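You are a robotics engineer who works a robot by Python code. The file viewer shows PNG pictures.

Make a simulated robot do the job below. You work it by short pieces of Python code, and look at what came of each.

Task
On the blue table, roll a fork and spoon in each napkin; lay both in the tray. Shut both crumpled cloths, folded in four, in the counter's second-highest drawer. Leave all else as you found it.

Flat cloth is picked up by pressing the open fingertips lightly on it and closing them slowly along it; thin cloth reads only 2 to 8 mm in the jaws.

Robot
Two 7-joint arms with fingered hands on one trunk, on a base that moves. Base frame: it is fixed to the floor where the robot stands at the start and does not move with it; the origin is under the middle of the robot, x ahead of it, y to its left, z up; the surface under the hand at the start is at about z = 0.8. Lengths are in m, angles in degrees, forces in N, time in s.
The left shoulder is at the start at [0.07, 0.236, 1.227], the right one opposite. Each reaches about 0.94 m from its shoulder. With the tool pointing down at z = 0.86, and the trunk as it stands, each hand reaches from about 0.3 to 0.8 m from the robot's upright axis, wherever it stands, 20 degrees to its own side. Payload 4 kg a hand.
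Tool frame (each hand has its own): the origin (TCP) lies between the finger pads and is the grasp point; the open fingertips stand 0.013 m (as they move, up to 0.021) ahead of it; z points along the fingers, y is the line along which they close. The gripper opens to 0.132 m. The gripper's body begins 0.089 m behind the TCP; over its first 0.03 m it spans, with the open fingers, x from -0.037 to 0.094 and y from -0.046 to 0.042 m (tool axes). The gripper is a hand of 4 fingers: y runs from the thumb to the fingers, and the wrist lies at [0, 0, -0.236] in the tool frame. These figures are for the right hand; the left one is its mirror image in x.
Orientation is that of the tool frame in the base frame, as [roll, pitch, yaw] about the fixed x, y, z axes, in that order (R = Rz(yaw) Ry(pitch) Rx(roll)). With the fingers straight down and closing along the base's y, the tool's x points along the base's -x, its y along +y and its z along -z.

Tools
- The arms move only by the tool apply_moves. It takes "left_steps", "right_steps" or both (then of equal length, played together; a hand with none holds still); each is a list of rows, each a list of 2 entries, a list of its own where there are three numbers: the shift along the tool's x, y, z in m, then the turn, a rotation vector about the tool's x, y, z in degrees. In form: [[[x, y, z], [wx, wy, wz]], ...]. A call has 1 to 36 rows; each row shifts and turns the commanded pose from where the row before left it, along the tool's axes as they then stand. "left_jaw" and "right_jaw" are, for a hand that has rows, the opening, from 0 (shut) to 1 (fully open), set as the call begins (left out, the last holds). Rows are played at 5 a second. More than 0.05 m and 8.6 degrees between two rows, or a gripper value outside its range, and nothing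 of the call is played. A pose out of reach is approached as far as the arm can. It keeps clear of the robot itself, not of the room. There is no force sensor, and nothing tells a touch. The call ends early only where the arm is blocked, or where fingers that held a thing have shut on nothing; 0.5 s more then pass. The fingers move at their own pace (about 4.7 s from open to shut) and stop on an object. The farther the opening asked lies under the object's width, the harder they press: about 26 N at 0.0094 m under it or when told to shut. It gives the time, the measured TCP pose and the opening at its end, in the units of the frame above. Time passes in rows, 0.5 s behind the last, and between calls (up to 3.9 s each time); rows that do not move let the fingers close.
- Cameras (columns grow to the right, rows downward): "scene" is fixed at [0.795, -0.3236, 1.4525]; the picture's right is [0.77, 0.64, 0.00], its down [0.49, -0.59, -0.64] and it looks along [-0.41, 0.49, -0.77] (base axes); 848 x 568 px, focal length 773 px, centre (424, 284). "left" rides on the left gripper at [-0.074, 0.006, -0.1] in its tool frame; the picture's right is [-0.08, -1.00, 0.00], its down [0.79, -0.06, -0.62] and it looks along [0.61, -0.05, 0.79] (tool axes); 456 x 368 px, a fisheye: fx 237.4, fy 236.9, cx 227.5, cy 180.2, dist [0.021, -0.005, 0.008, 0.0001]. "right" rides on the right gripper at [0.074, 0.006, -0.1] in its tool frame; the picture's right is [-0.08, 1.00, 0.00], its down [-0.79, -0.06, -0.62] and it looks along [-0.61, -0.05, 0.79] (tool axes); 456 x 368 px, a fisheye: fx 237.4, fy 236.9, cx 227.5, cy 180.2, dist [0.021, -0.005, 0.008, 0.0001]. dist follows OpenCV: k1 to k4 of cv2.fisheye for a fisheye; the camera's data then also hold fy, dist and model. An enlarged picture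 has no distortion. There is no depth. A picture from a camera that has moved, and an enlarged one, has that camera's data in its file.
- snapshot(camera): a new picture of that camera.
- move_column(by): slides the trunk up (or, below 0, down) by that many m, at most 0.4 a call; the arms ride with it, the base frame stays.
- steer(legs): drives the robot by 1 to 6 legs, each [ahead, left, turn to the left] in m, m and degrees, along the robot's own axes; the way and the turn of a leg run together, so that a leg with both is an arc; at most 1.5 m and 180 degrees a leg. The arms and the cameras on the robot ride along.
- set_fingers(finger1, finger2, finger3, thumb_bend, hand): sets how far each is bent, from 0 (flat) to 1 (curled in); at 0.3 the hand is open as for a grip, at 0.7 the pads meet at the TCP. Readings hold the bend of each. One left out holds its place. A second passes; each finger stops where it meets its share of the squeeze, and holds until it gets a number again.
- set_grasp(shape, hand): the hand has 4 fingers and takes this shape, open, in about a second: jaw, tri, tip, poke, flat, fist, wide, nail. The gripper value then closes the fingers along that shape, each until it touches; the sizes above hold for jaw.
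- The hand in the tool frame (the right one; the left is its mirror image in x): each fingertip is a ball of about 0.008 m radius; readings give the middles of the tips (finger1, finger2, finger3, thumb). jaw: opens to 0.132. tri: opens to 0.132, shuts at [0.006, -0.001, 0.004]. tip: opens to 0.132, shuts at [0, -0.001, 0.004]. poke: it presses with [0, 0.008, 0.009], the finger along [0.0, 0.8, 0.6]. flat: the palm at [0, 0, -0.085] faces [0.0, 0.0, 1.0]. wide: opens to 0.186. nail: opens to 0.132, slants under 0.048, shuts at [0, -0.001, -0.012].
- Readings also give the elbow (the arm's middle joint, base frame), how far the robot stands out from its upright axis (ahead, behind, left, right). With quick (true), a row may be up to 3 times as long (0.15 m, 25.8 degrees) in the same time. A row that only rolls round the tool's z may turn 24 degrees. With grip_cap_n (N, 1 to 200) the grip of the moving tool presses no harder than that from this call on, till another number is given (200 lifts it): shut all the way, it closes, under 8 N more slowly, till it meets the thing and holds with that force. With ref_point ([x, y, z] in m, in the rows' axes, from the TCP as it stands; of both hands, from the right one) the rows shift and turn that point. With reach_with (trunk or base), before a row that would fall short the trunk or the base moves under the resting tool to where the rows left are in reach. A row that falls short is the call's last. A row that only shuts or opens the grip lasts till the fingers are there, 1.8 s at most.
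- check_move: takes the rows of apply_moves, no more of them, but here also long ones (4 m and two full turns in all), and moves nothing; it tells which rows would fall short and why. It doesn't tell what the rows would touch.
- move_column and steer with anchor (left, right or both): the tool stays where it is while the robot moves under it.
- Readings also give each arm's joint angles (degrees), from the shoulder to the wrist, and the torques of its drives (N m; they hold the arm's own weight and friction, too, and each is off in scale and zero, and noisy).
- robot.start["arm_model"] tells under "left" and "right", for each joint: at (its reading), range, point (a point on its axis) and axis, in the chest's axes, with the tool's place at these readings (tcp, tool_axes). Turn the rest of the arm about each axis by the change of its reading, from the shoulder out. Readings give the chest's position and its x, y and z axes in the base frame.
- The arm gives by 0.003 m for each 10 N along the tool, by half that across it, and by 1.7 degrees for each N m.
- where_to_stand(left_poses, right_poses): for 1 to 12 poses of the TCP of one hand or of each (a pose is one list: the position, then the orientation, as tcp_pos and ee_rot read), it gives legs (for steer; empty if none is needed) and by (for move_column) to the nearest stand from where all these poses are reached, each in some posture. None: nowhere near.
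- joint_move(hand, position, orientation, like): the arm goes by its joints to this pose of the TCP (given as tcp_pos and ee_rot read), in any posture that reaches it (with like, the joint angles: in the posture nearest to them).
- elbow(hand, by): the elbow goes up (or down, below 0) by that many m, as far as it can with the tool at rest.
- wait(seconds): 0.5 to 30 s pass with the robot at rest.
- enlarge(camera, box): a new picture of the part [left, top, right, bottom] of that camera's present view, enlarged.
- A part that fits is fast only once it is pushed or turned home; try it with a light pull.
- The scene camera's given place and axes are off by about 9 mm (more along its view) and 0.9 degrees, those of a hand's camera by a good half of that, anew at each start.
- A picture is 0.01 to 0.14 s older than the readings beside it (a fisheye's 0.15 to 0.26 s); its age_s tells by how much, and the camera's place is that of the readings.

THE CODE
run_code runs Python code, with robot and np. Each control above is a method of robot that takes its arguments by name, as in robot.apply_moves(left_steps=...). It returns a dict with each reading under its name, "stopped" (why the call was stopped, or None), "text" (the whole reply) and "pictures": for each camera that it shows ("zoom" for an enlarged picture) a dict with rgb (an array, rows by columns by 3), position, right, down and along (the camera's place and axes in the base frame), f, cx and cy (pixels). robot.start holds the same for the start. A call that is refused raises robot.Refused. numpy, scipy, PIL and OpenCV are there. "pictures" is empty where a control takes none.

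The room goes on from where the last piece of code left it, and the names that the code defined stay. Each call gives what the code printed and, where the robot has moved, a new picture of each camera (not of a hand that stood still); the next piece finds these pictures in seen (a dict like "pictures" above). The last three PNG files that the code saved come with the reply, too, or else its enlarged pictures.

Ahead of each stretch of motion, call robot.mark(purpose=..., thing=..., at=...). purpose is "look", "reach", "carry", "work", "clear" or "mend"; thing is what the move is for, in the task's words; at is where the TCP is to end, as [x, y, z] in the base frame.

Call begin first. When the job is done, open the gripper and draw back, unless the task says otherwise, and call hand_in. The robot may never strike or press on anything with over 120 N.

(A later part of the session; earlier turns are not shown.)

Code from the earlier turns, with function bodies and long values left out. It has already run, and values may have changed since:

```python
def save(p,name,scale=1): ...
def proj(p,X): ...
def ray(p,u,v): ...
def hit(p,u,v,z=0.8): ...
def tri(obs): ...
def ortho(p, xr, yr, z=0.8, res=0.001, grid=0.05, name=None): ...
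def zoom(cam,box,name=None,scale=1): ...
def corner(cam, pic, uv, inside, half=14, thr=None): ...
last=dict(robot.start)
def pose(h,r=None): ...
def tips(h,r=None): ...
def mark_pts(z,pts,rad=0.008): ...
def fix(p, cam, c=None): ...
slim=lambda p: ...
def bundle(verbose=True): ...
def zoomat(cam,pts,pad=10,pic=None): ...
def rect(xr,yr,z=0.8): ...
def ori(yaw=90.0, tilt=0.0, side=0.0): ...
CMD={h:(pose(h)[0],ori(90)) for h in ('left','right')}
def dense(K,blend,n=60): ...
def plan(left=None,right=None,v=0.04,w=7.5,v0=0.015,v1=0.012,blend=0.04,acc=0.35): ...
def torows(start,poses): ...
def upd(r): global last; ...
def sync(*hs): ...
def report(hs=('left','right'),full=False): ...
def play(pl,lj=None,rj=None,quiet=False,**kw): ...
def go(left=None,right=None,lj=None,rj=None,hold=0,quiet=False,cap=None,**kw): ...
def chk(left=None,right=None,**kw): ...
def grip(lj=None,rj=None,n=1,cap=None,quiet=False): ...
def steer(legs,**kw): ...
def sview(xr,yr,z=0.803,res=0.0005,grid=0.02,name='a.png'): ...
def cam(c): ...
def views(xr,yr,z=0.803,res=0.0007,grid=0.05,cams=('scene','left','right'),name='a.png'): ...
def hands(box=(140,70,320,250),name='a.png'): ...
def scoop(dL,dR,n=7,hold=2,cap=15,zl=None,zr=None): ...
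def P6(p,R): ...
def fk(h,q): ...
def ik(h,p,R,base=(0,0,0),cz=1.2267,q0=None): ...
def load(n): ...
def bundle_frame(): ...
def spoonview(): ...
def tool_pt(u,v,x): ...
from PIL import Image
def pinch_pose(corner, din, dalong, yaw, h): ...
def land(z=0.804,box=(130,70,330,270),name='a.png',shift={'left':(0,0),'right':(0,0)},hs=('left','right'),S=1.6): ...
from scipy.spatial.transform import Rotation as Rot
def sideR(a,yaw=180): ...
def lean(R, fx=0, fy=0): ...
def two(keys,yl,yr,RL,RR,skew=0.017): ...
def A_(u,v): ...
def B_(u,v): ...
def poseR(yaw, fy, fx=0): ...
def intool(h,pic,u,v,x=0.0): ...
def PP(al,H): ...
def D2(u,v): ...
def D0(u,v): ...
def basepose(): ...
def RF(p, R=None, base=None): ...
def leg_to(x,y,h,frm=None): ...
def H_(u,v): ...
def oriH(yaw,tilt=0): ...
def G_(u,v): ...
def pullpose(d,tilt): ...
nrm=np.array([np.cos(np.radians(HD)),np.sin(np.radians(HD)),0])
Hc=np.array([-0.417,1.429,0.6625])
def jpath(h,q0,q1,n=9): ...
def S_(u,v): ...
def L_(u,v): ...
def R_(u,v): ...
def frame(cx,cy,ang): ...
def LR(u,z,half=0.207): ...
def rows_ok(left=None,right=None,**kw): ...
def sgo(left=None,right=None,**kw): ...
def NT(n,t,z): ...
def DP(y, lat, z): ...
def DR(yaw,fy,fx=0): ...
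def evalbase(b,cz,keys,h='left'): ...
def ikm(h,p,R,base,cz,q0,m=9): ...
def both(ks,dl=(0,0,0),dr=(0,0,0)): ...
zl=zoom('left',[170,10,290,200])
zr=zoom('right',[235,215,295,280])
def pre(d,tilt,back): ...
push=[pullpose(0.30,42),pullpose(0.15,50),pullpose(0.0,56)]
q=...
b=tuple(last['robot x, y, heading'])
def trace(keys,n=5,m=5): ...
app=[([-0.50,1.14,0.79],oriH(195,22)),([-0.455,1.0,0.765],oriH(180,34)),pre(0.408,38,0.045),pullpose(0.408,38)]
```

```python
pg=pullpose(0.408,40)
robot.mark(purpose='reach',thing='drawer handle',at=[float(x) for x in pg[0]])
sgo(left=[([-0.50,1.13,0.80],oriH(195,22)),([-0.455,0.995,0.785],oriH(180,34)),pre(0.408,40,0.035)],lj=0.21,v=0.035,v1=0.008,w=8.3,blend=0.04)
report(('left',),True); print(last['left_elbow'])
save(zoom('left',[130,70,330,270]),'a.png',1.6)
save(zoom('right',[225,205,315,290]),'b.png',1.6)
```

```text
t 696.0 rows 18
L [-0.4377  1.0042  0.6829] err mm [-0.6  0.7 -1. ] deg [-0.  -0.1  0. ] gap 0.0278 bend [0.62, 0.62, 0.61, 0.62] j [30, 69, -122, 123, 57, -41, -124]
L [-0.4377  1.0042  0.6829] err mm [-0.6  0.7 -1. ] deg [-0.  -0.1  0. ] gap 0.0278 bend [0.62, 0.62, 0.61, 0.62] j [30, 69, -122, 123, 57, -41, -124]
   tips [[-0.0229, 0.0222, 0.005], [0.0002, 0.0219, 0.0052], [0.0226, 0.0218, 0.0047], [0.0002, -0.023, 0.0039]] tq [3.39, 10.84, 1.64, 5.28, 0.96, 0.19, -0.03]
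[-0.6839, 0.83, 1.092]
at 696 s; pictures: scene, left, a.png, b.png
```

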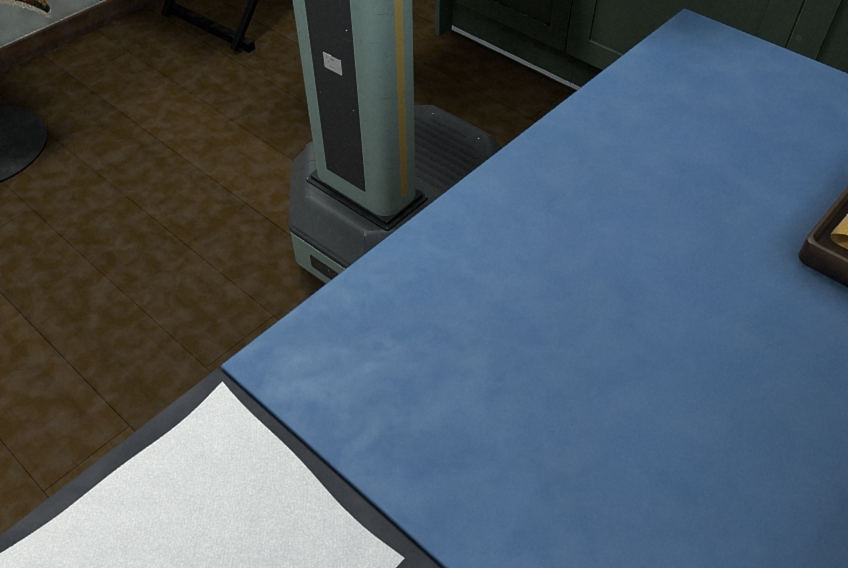

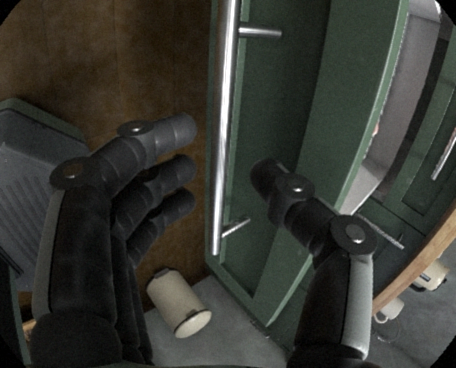

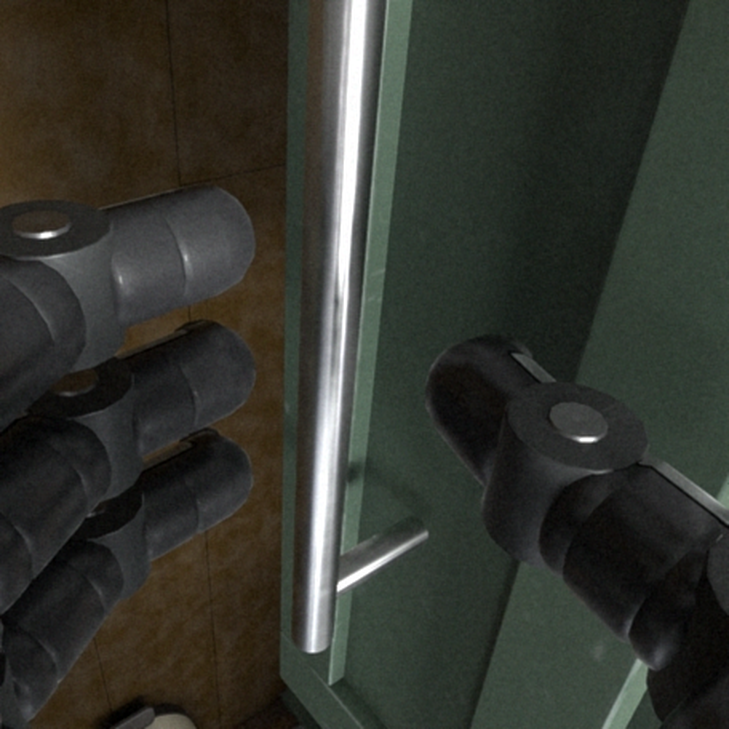

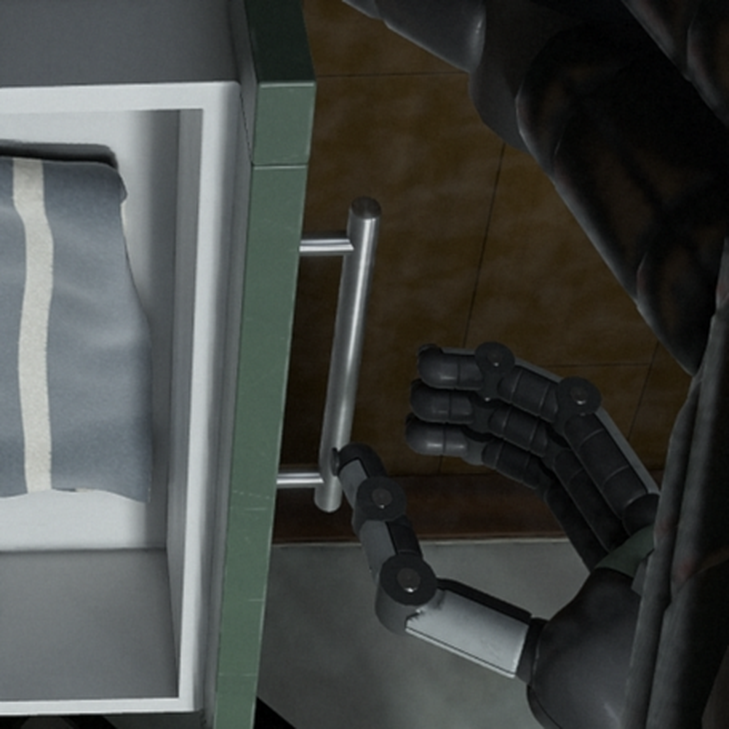

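```python
sgo(left=[pg],v=0.015,v1=0.006,quiet=True)
grip(lj=0.0,n=3,cap=18); report(('left',),True)
robot.mark(purpose='work',thing='drawer',at=[float(x) for x in pullpose(0,55)[0]])
sgo(left=[pullpose(0.30,43),pullpose(0.15,50),pullpose(0.02,55)],v=0.028,v0=0.006,v1=0.006,blend=0.05)
report(('left',),True)
save(zoom('left',[130,0,456,300]),'a.png',1.6)
save(cam('right'),'b.png',2)
```

```text
t 700.1 rows 3
L [-0.4357  1.0279  0.6549] err mm [ 0.3  2.  -2.2] deg [-0.1 -0.1  0.1] gap 0.0026 bend [0.69, 0.69, 0.69, 0.7] j [32, 66, -120, 117, 51, -42, -118]
L [-0.4357  1.0279  0.6549] err mm [ 0.3  2.  -2.2] deg [-0.1 -0.1  0.1] gap 0.0026 bend [0.69, 0.69, 0.69, 0.7] j [32, 66, -120, 117, 51, -42, -118]
   tips [[-0.0242, 0.0095, 0.0048], [-0.0001, 0.009, 0.0047], [0.0227, 0.0099, 0.005], [-0.0003, -0.0087, 0.0037]] tq [3.32, 9.66, 1.86, 5.58, 0.86, 0.13, -0.05]
t 704.4 rows 19
L [-0.4178  1.4141  0.6563] err mm [-0.1 -0.6 -2.2] deg [-0.3 -0.1 -0. ] gap 0.0 bend [0.72, 0.67, 0.72, 0.72] j [50, 38, -100, 65, 12, -25, -89]
L [-0.4178  1.4141  0.6563] err mm [-0.1 -0.6 -2.2] deg [-0.3 -0.1 -0. ] gap 0.0 bend [0.72, 0.67, 0.72, 0.72] j [50, 38, -100, 65, 12, -25, -89]
   tips [[-0.0227, 0.0031, 0.0039], [-0.0004, 0.011, 0.0069], [0.0235, 0.003, 0.0021], [0.0002, 0.0002, 0.0005]] tq [20.56, 3.43, 8.59, 1.0, 2.49, 0.13, -0.11]
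at 704 s; pictures: scene, left, a.png, b.png
```

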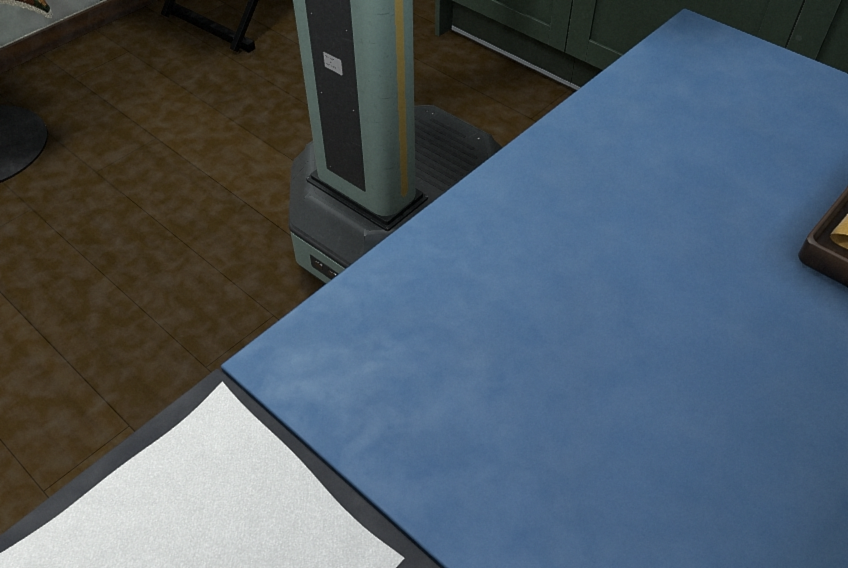

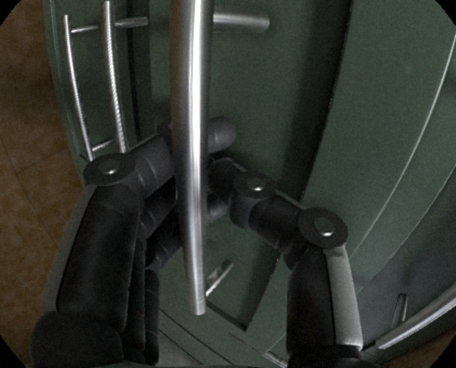

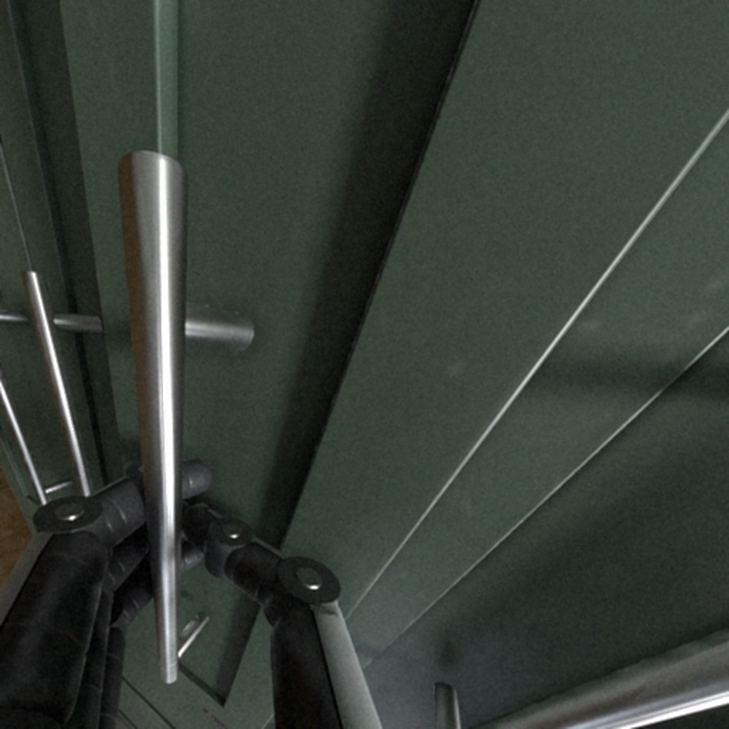

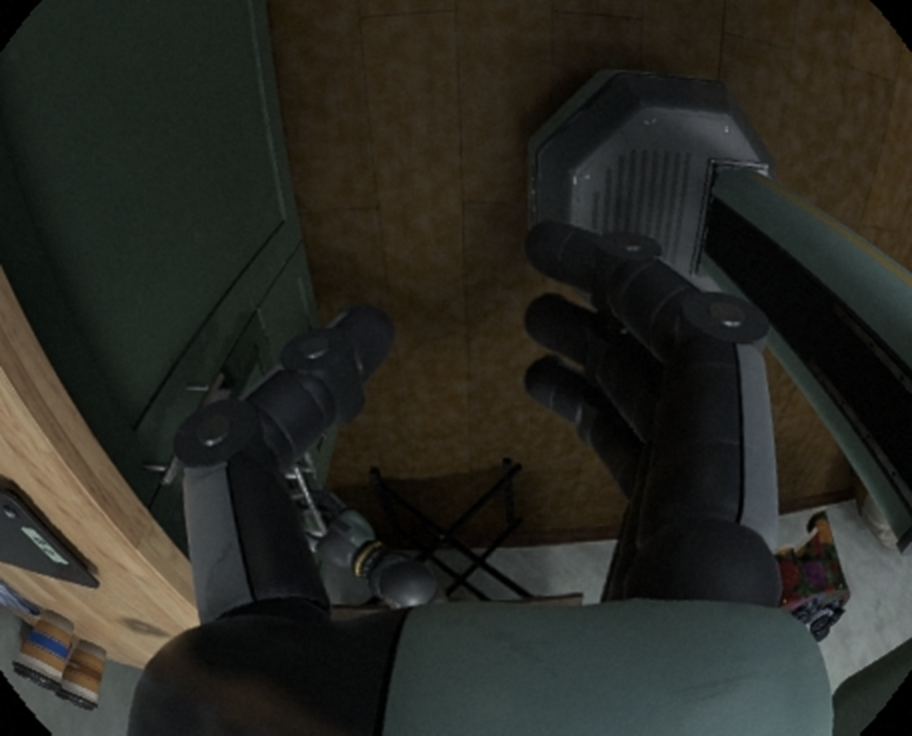

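```python
Lc=cam('left')
for nm,u,v,z in (('bar end',198,312,0.6625),('bar',190,60,0.6625),('post foot near',268,22,0.6625),('post foot far',231,264,0.6625)):
    print(nm,np.round(hit(Lc,u,v,z),4))
for nm,u,v in (('bar3 L end',107,2),('bar4 L end',66,15),('bar4 R end',90,162)):
    o=np.array(Lc['position']); q=np.array(hit(Lc,u,v,0.3)); t=((Hc-o)@nrm)/((q-o)@nrm); print(nm,np.round(o+t*(q-o),3))
print(np.round(tips('left'),4))
```

```text
bar end [-0.3052  1.3798  0.6625]
bar [-0.4817  1.3867  0.6625]
post foot near [-0.4928  1.4328  0.6625]
post foot far [-0.3242  1.4238  0.6625]
bar3 L end [-0.509  1.433  0.534]
bar4 L end [-0.508  1.433  0.443]
bar4 R end [-0.325  1.425  0.437]
[[-0.4404  1.4166  0.6515]
 [-0.4182  1.4134  0.6433]
 [-0.3943  1.413   0.6527]
 [-0.4176  1.4144  0.6558]]
at 704 s; pictures: none, as the robot has not moved
```

```python
robot.mark(purpose='work',thing='drawer',at=[float(x) for x in pullpose(-0.028,55)[0]])
sgo(left=[pullpose(-0.028,55)],v=0.010,v0=0.006,v1=0.002)
report(('left',),True)
Lc=cam('left'); print(np.round(hit(Lc,198,312,0.6625),4))
save(Lc,'a.png',2)
```

```text
STOPPED: stopped in row 8 (left hand): the held thing left the tool; the commanded pose is now the measured one
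L [-0.415   1.4618  0.6563] err mm [ 0.4 -0.9 -2.2] deg [-0.3 -0.2 -0.1] gap 0.0 bend [0.72, 0.68, 0.73, 0.7] j [52, 31, -98, 52, 8, -19, -87]
   tips [[-0.0236, 0.0033, 0.0044], [0.0001, 0.0098, 0.0075], [0.023, 0.0019, 0.0043], [0.0001, -0.0009, 0.0004]] tq [20.87, 4.28, 6.81, -0.24, 1.98, -0.11, 0.0]
Traceback (most recent call last):
  File "code271", line 2, in <module>
    sgo(left=[pullpose(-0.028,55)],v=0.010,v0=0.006,v1=0.002)
    ~~~^^^^^^^^^^^^^^^^^^^^^^^^^^^^^^^^^^^^^^^^^^^^^^^^^^^^^^
  File "code199", line 9, in sgo
    return go(left=left,right=right,**kw)
  File "code11", line 75, in go
    return play(pl,lj,rj,quiet,**({'grip_cap_n':cap} if cap else {}))
  File "code11", line 69, in play
    print('STOPPED:',r['stopped']); report(tuple(pl),True); sync(*pl); raise RuntimeError('stopped')
                                                                       ^^^^^^^^^^^^^^^^^^^^^^^^^^^^^
RuntimeError: stopped
at 706 s; pictures: scene, left
```

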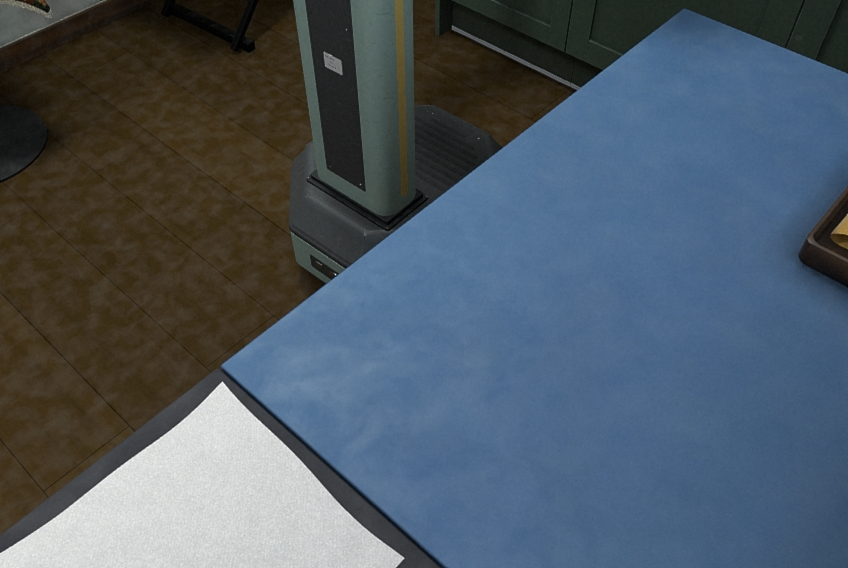

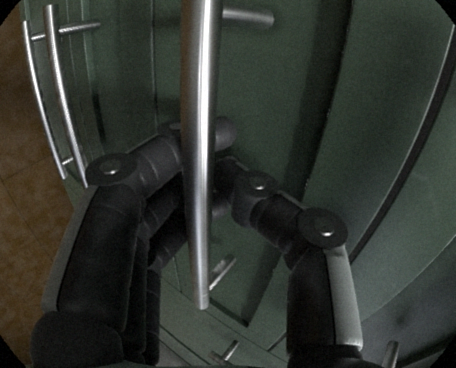

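```python
Lc=cam('left'); save(Lc,'a.png',2.4)
for nm,u,v,z in (('bar end',204,308,0.6625),('bar',201,60,0.6625),('post foot near',272,18,0.6625),('post foot far',233,259,0.6625)):
    print(nm,np.round(hit(Lc,u,v,z),4))
for nm,u,v in (('bar3 L end',51,7),('bar4 L end',26,21),('bar4 R end',65,178),('bar3 R',86,184)):
    o=np.array(Lc['position']); q=np.array(hit(Lc,u,v,0.3)); t=((Hc-o)@nrm)/((q-o)@nrm); print(nm,np.round(o+t*(q-o),3))
save(zoom('right',[110,190,200,290]),'b.png',2)
```

```text
bar end [-0.2944  1.4352  0.6625]
bar [-0.478   1.4394  0.6625]
post foot near [-0.4917  1.4845  0.6625]
post foot far [-0.3253  1.4744  0.6625]
bar3 L end [-0.507  1.433  0.552]
bar4 L end [-0.506  1.433  0.473]
bar4 R end [-0.345  1.426  0.476]
bar3 R [-0.376  1.427  0.548]
at 706 s; pictures: a.png, b.png
```

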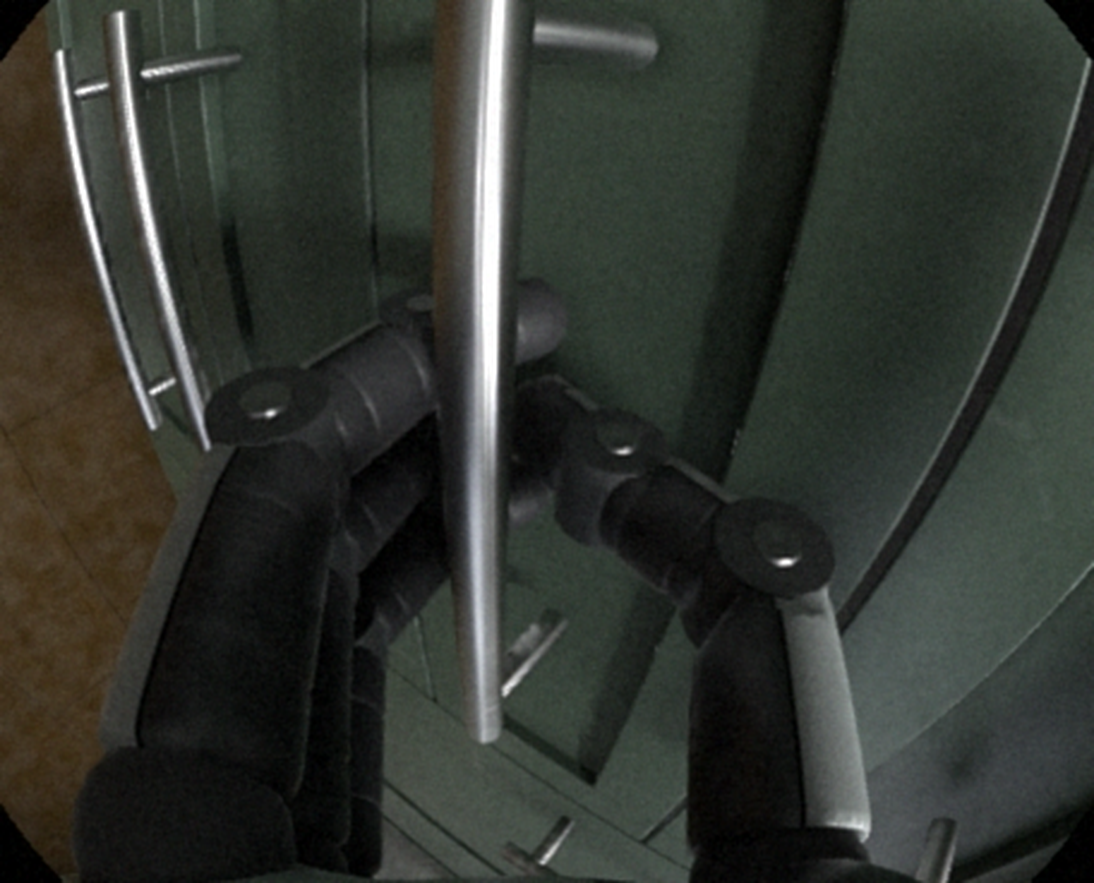

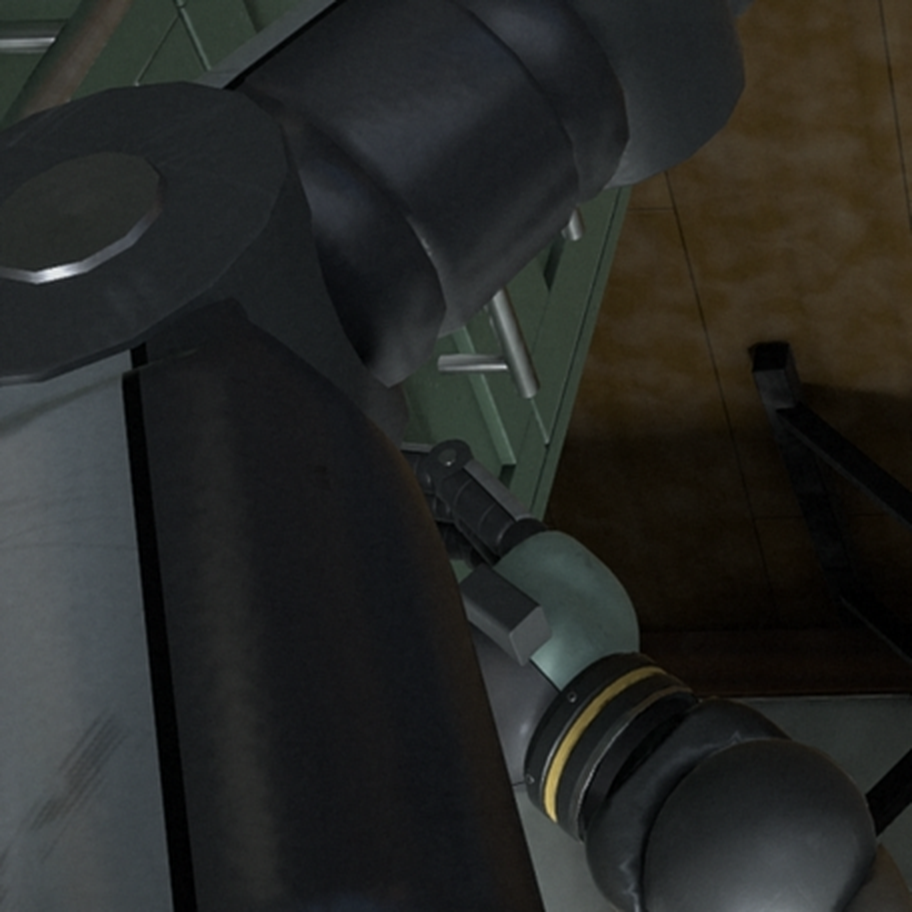

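```python
p0,R0=CMD['left']; ty=R0.apply([0,1,0]); tz=R0.apply([0,0,1])
robot.mark(purpose='clear',thing='drawer handle',at=[-0.46,1.22,0.80])
sgo(left=[(p0+0.008*ty-0.004*tz,R0)],lj=0.28,v=0.002,v0=0.002,v1=0.002,hold=3)
save(cam('left'),'a.png',2)
```

```text
t 708.3 rows 8
L [-0.416   1.4457  0.648 ] err mm [-0.6 -8.2 -4.1] deg [-0.4  0.2 -0. ] gap 0.0361 bend [0.59, 0.59, 0.59, 0.59] j [51, 33, -99, 54, 9, -20, -88]
at 708 s; pictures: scene, left, a.png
```

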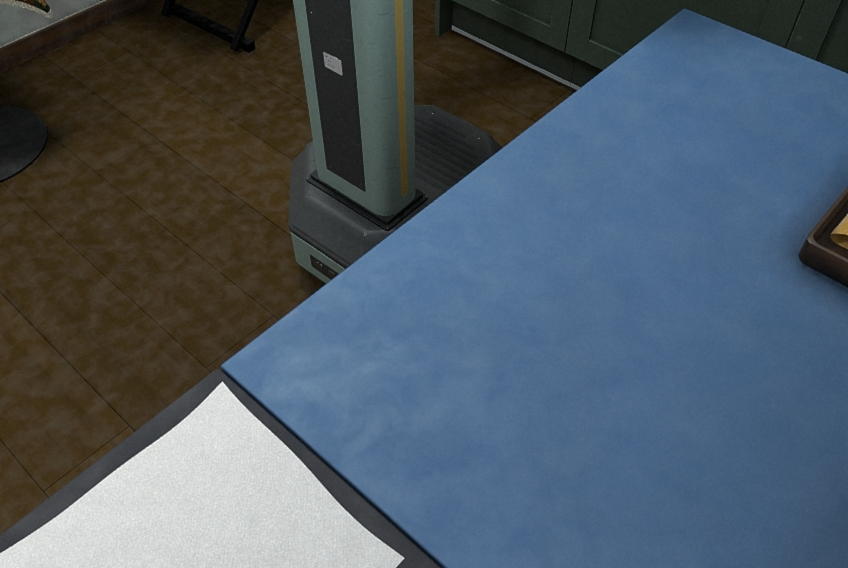

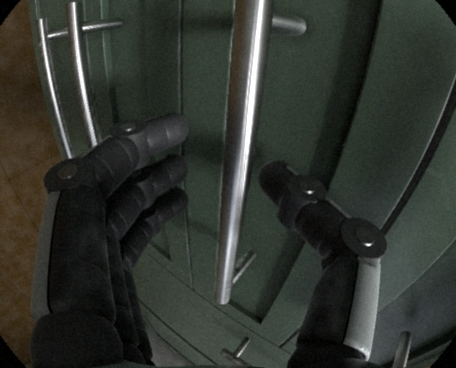

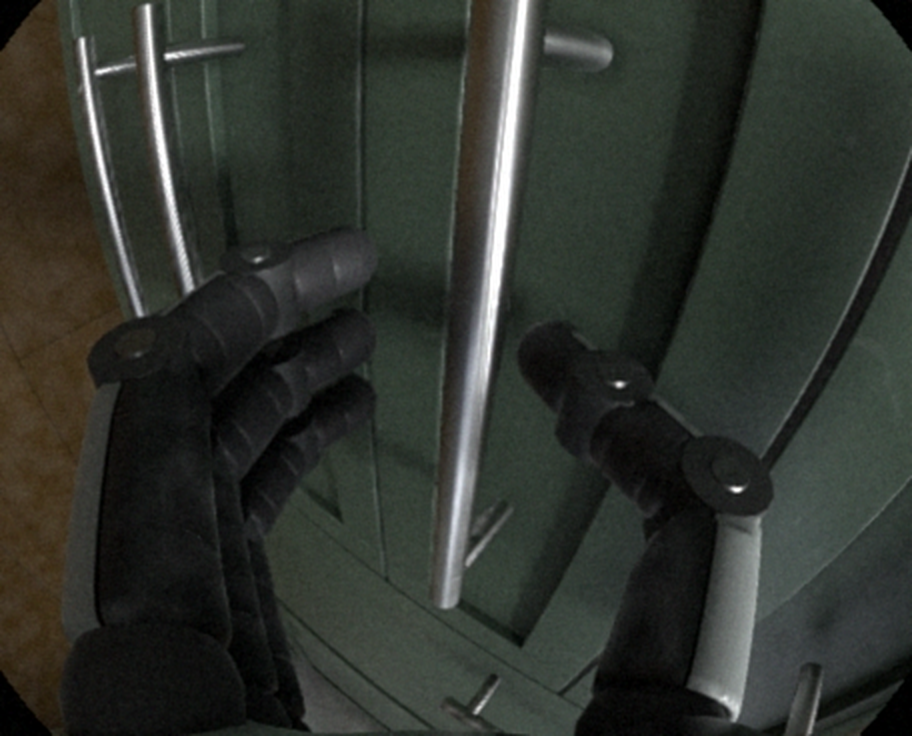

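```python
p1,R1=CMD['left']
sgo(left=[(p1-0.055*tz,R1)],v=0.02,v0=0.006,v1=0.02,quiet=True)
report(('left',),True)
sgo(left=[([-0.43,1.25,0.80],oriH(180,40))],lj=0.9,v=0.035,v0=0.02)
save(cam('left'),'a.png',2.2)
save(zoom('right',[90,180,200,300]),'b.png',2)
```

```text
L [-0.4182  1.4089  0.6845] err mm [-0.5 -0.2  0.6] deg [0.1 0.1 0. ] gap 0.0377 bend [0.59, 0.59, 0.59, 0.58] j [52, 43, -99, 73, 11, -28, -90]
   tips [[-0.0232, 0.0264, 0.0053], [-0.0002, 0.0263, 0.005], [0.0228, 0.0277, 0.0061], [-0.0002, -0.0295, 0.0038]] tq [17.18, 4.66, 7.44, 1.12, 1.56, -0.02, -0.07]
t 711.8 rows 8
L [-0.4303  1.25    0.8004] err mm [-0.3  0.   0.4] deg [ 0.1 -0.1  0. ] gap 0.1193 bend [0.34, 0.34, 0.34, 0.34] j [60, 69, -93, 118, -24, -44, -73]
at 712 s; pictures: scene, left, a.png, b.png
```

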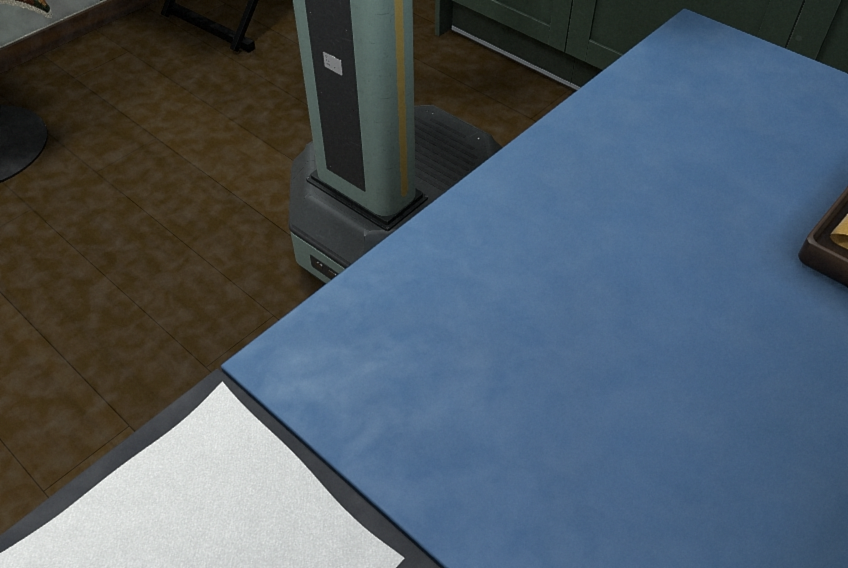

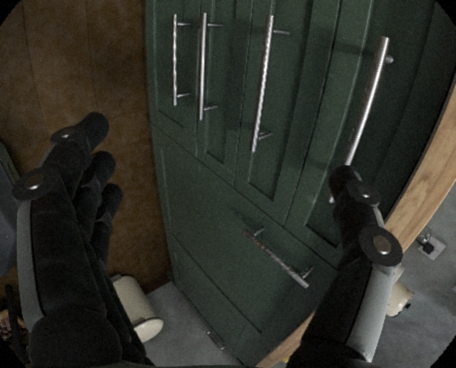

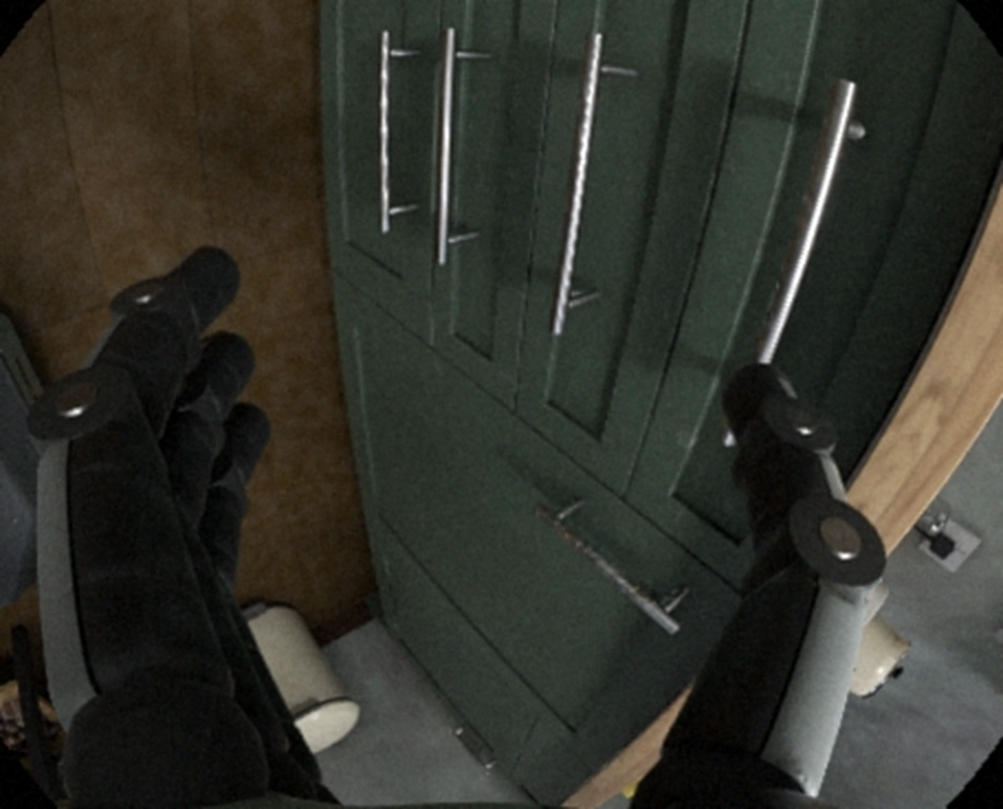

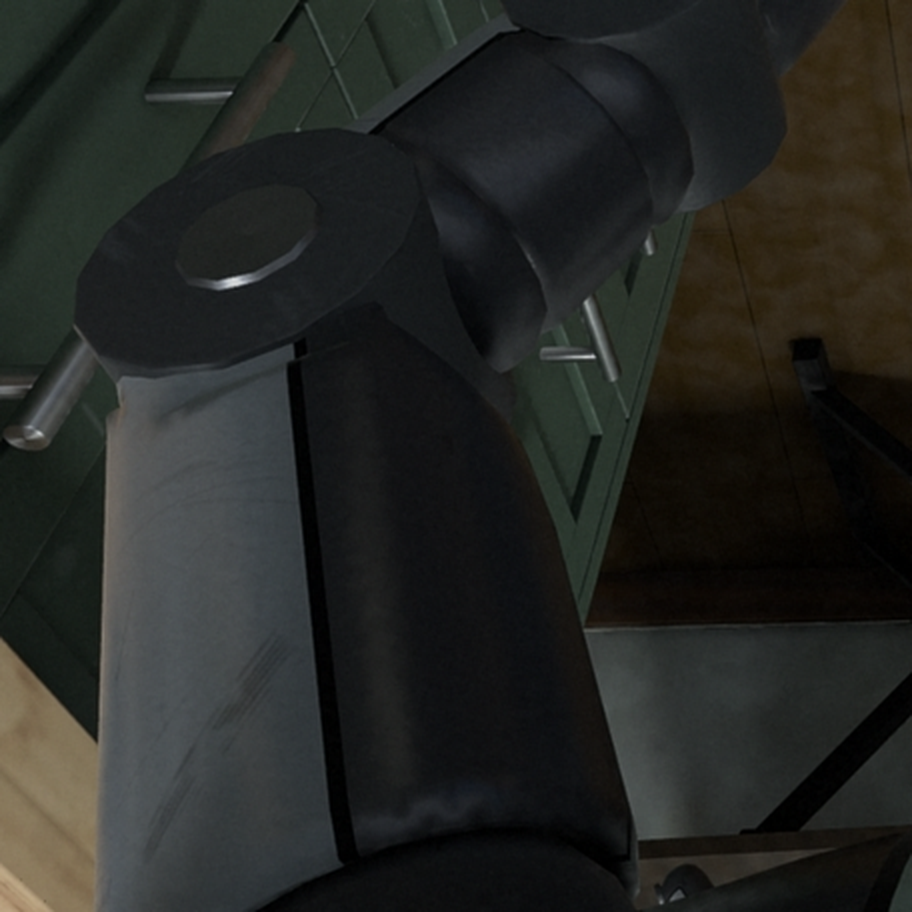

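```python
Lc=cam('left'); o=np.array(Lc['position'])
def onplane(u,v):
    q=np.array(hit(Lc,u,v,o[2]-0.1)); d=q-o
    t=((Hc-o)@nrm)/(d@nrm); return o+t*d
for nm,a,b_ in (('top',(846,83),(728,445)),('2nd',(598,34),(557,333)),('3rd',(450,29),(442,264)),('4th',(385,31),(385,232))):
    try:
        A=onplane(a[0]/2.2,a[1]/2.2); B=onplane(b_[0]/2.2,b_[1]/2.2); print(nm,np.round(A,3),np.round(B,3),round(np.linalg.norm(A-B),3))
    except Exception as e: print(nm,e)
save(zoom('left',[200,100,340,280]),'a.png',1.6)
save(zoom('scene',[740,150,848,320]),'b.png',1.0)
```

```text
top [-0.511  1.433  0.807] [-0.312  1.424  0.811] 0.2
2nd [-0.511  1.433  0.668] [-0.313  1.424  0.669] 0.198
3rd [-0.51   1.433  0.527] [-0.313  1.424  0.53 ] 0.197
4th [-0.51   1.433  0.427] [-0.312  1.424  0.429] 0.198
at 712 s; pictures: a.png, b.png
```

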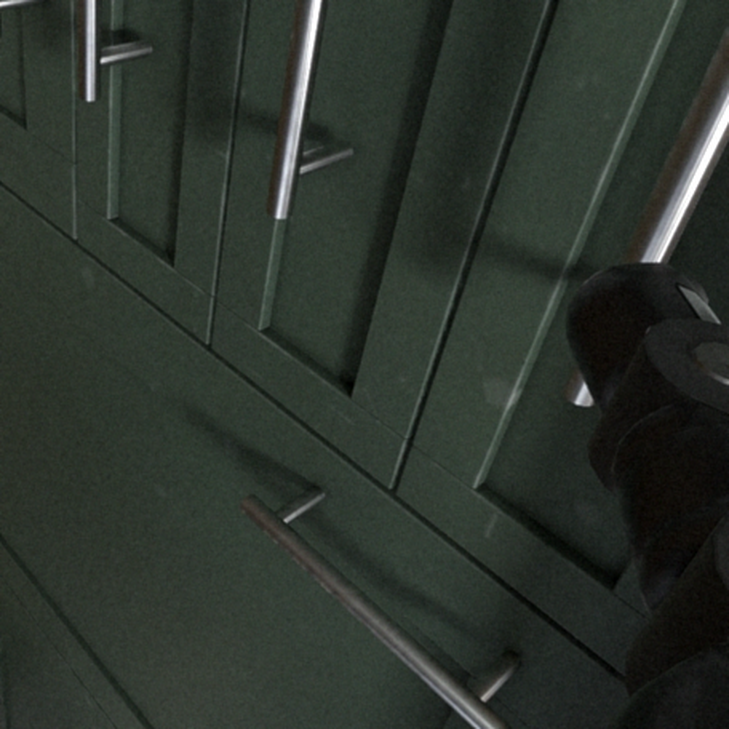

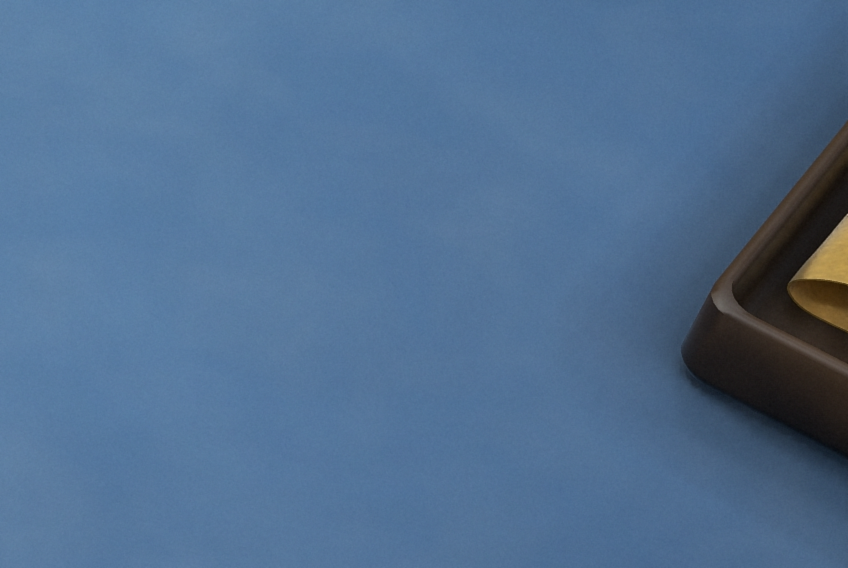

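Request:
hand_in()

```text
Handed in.
```

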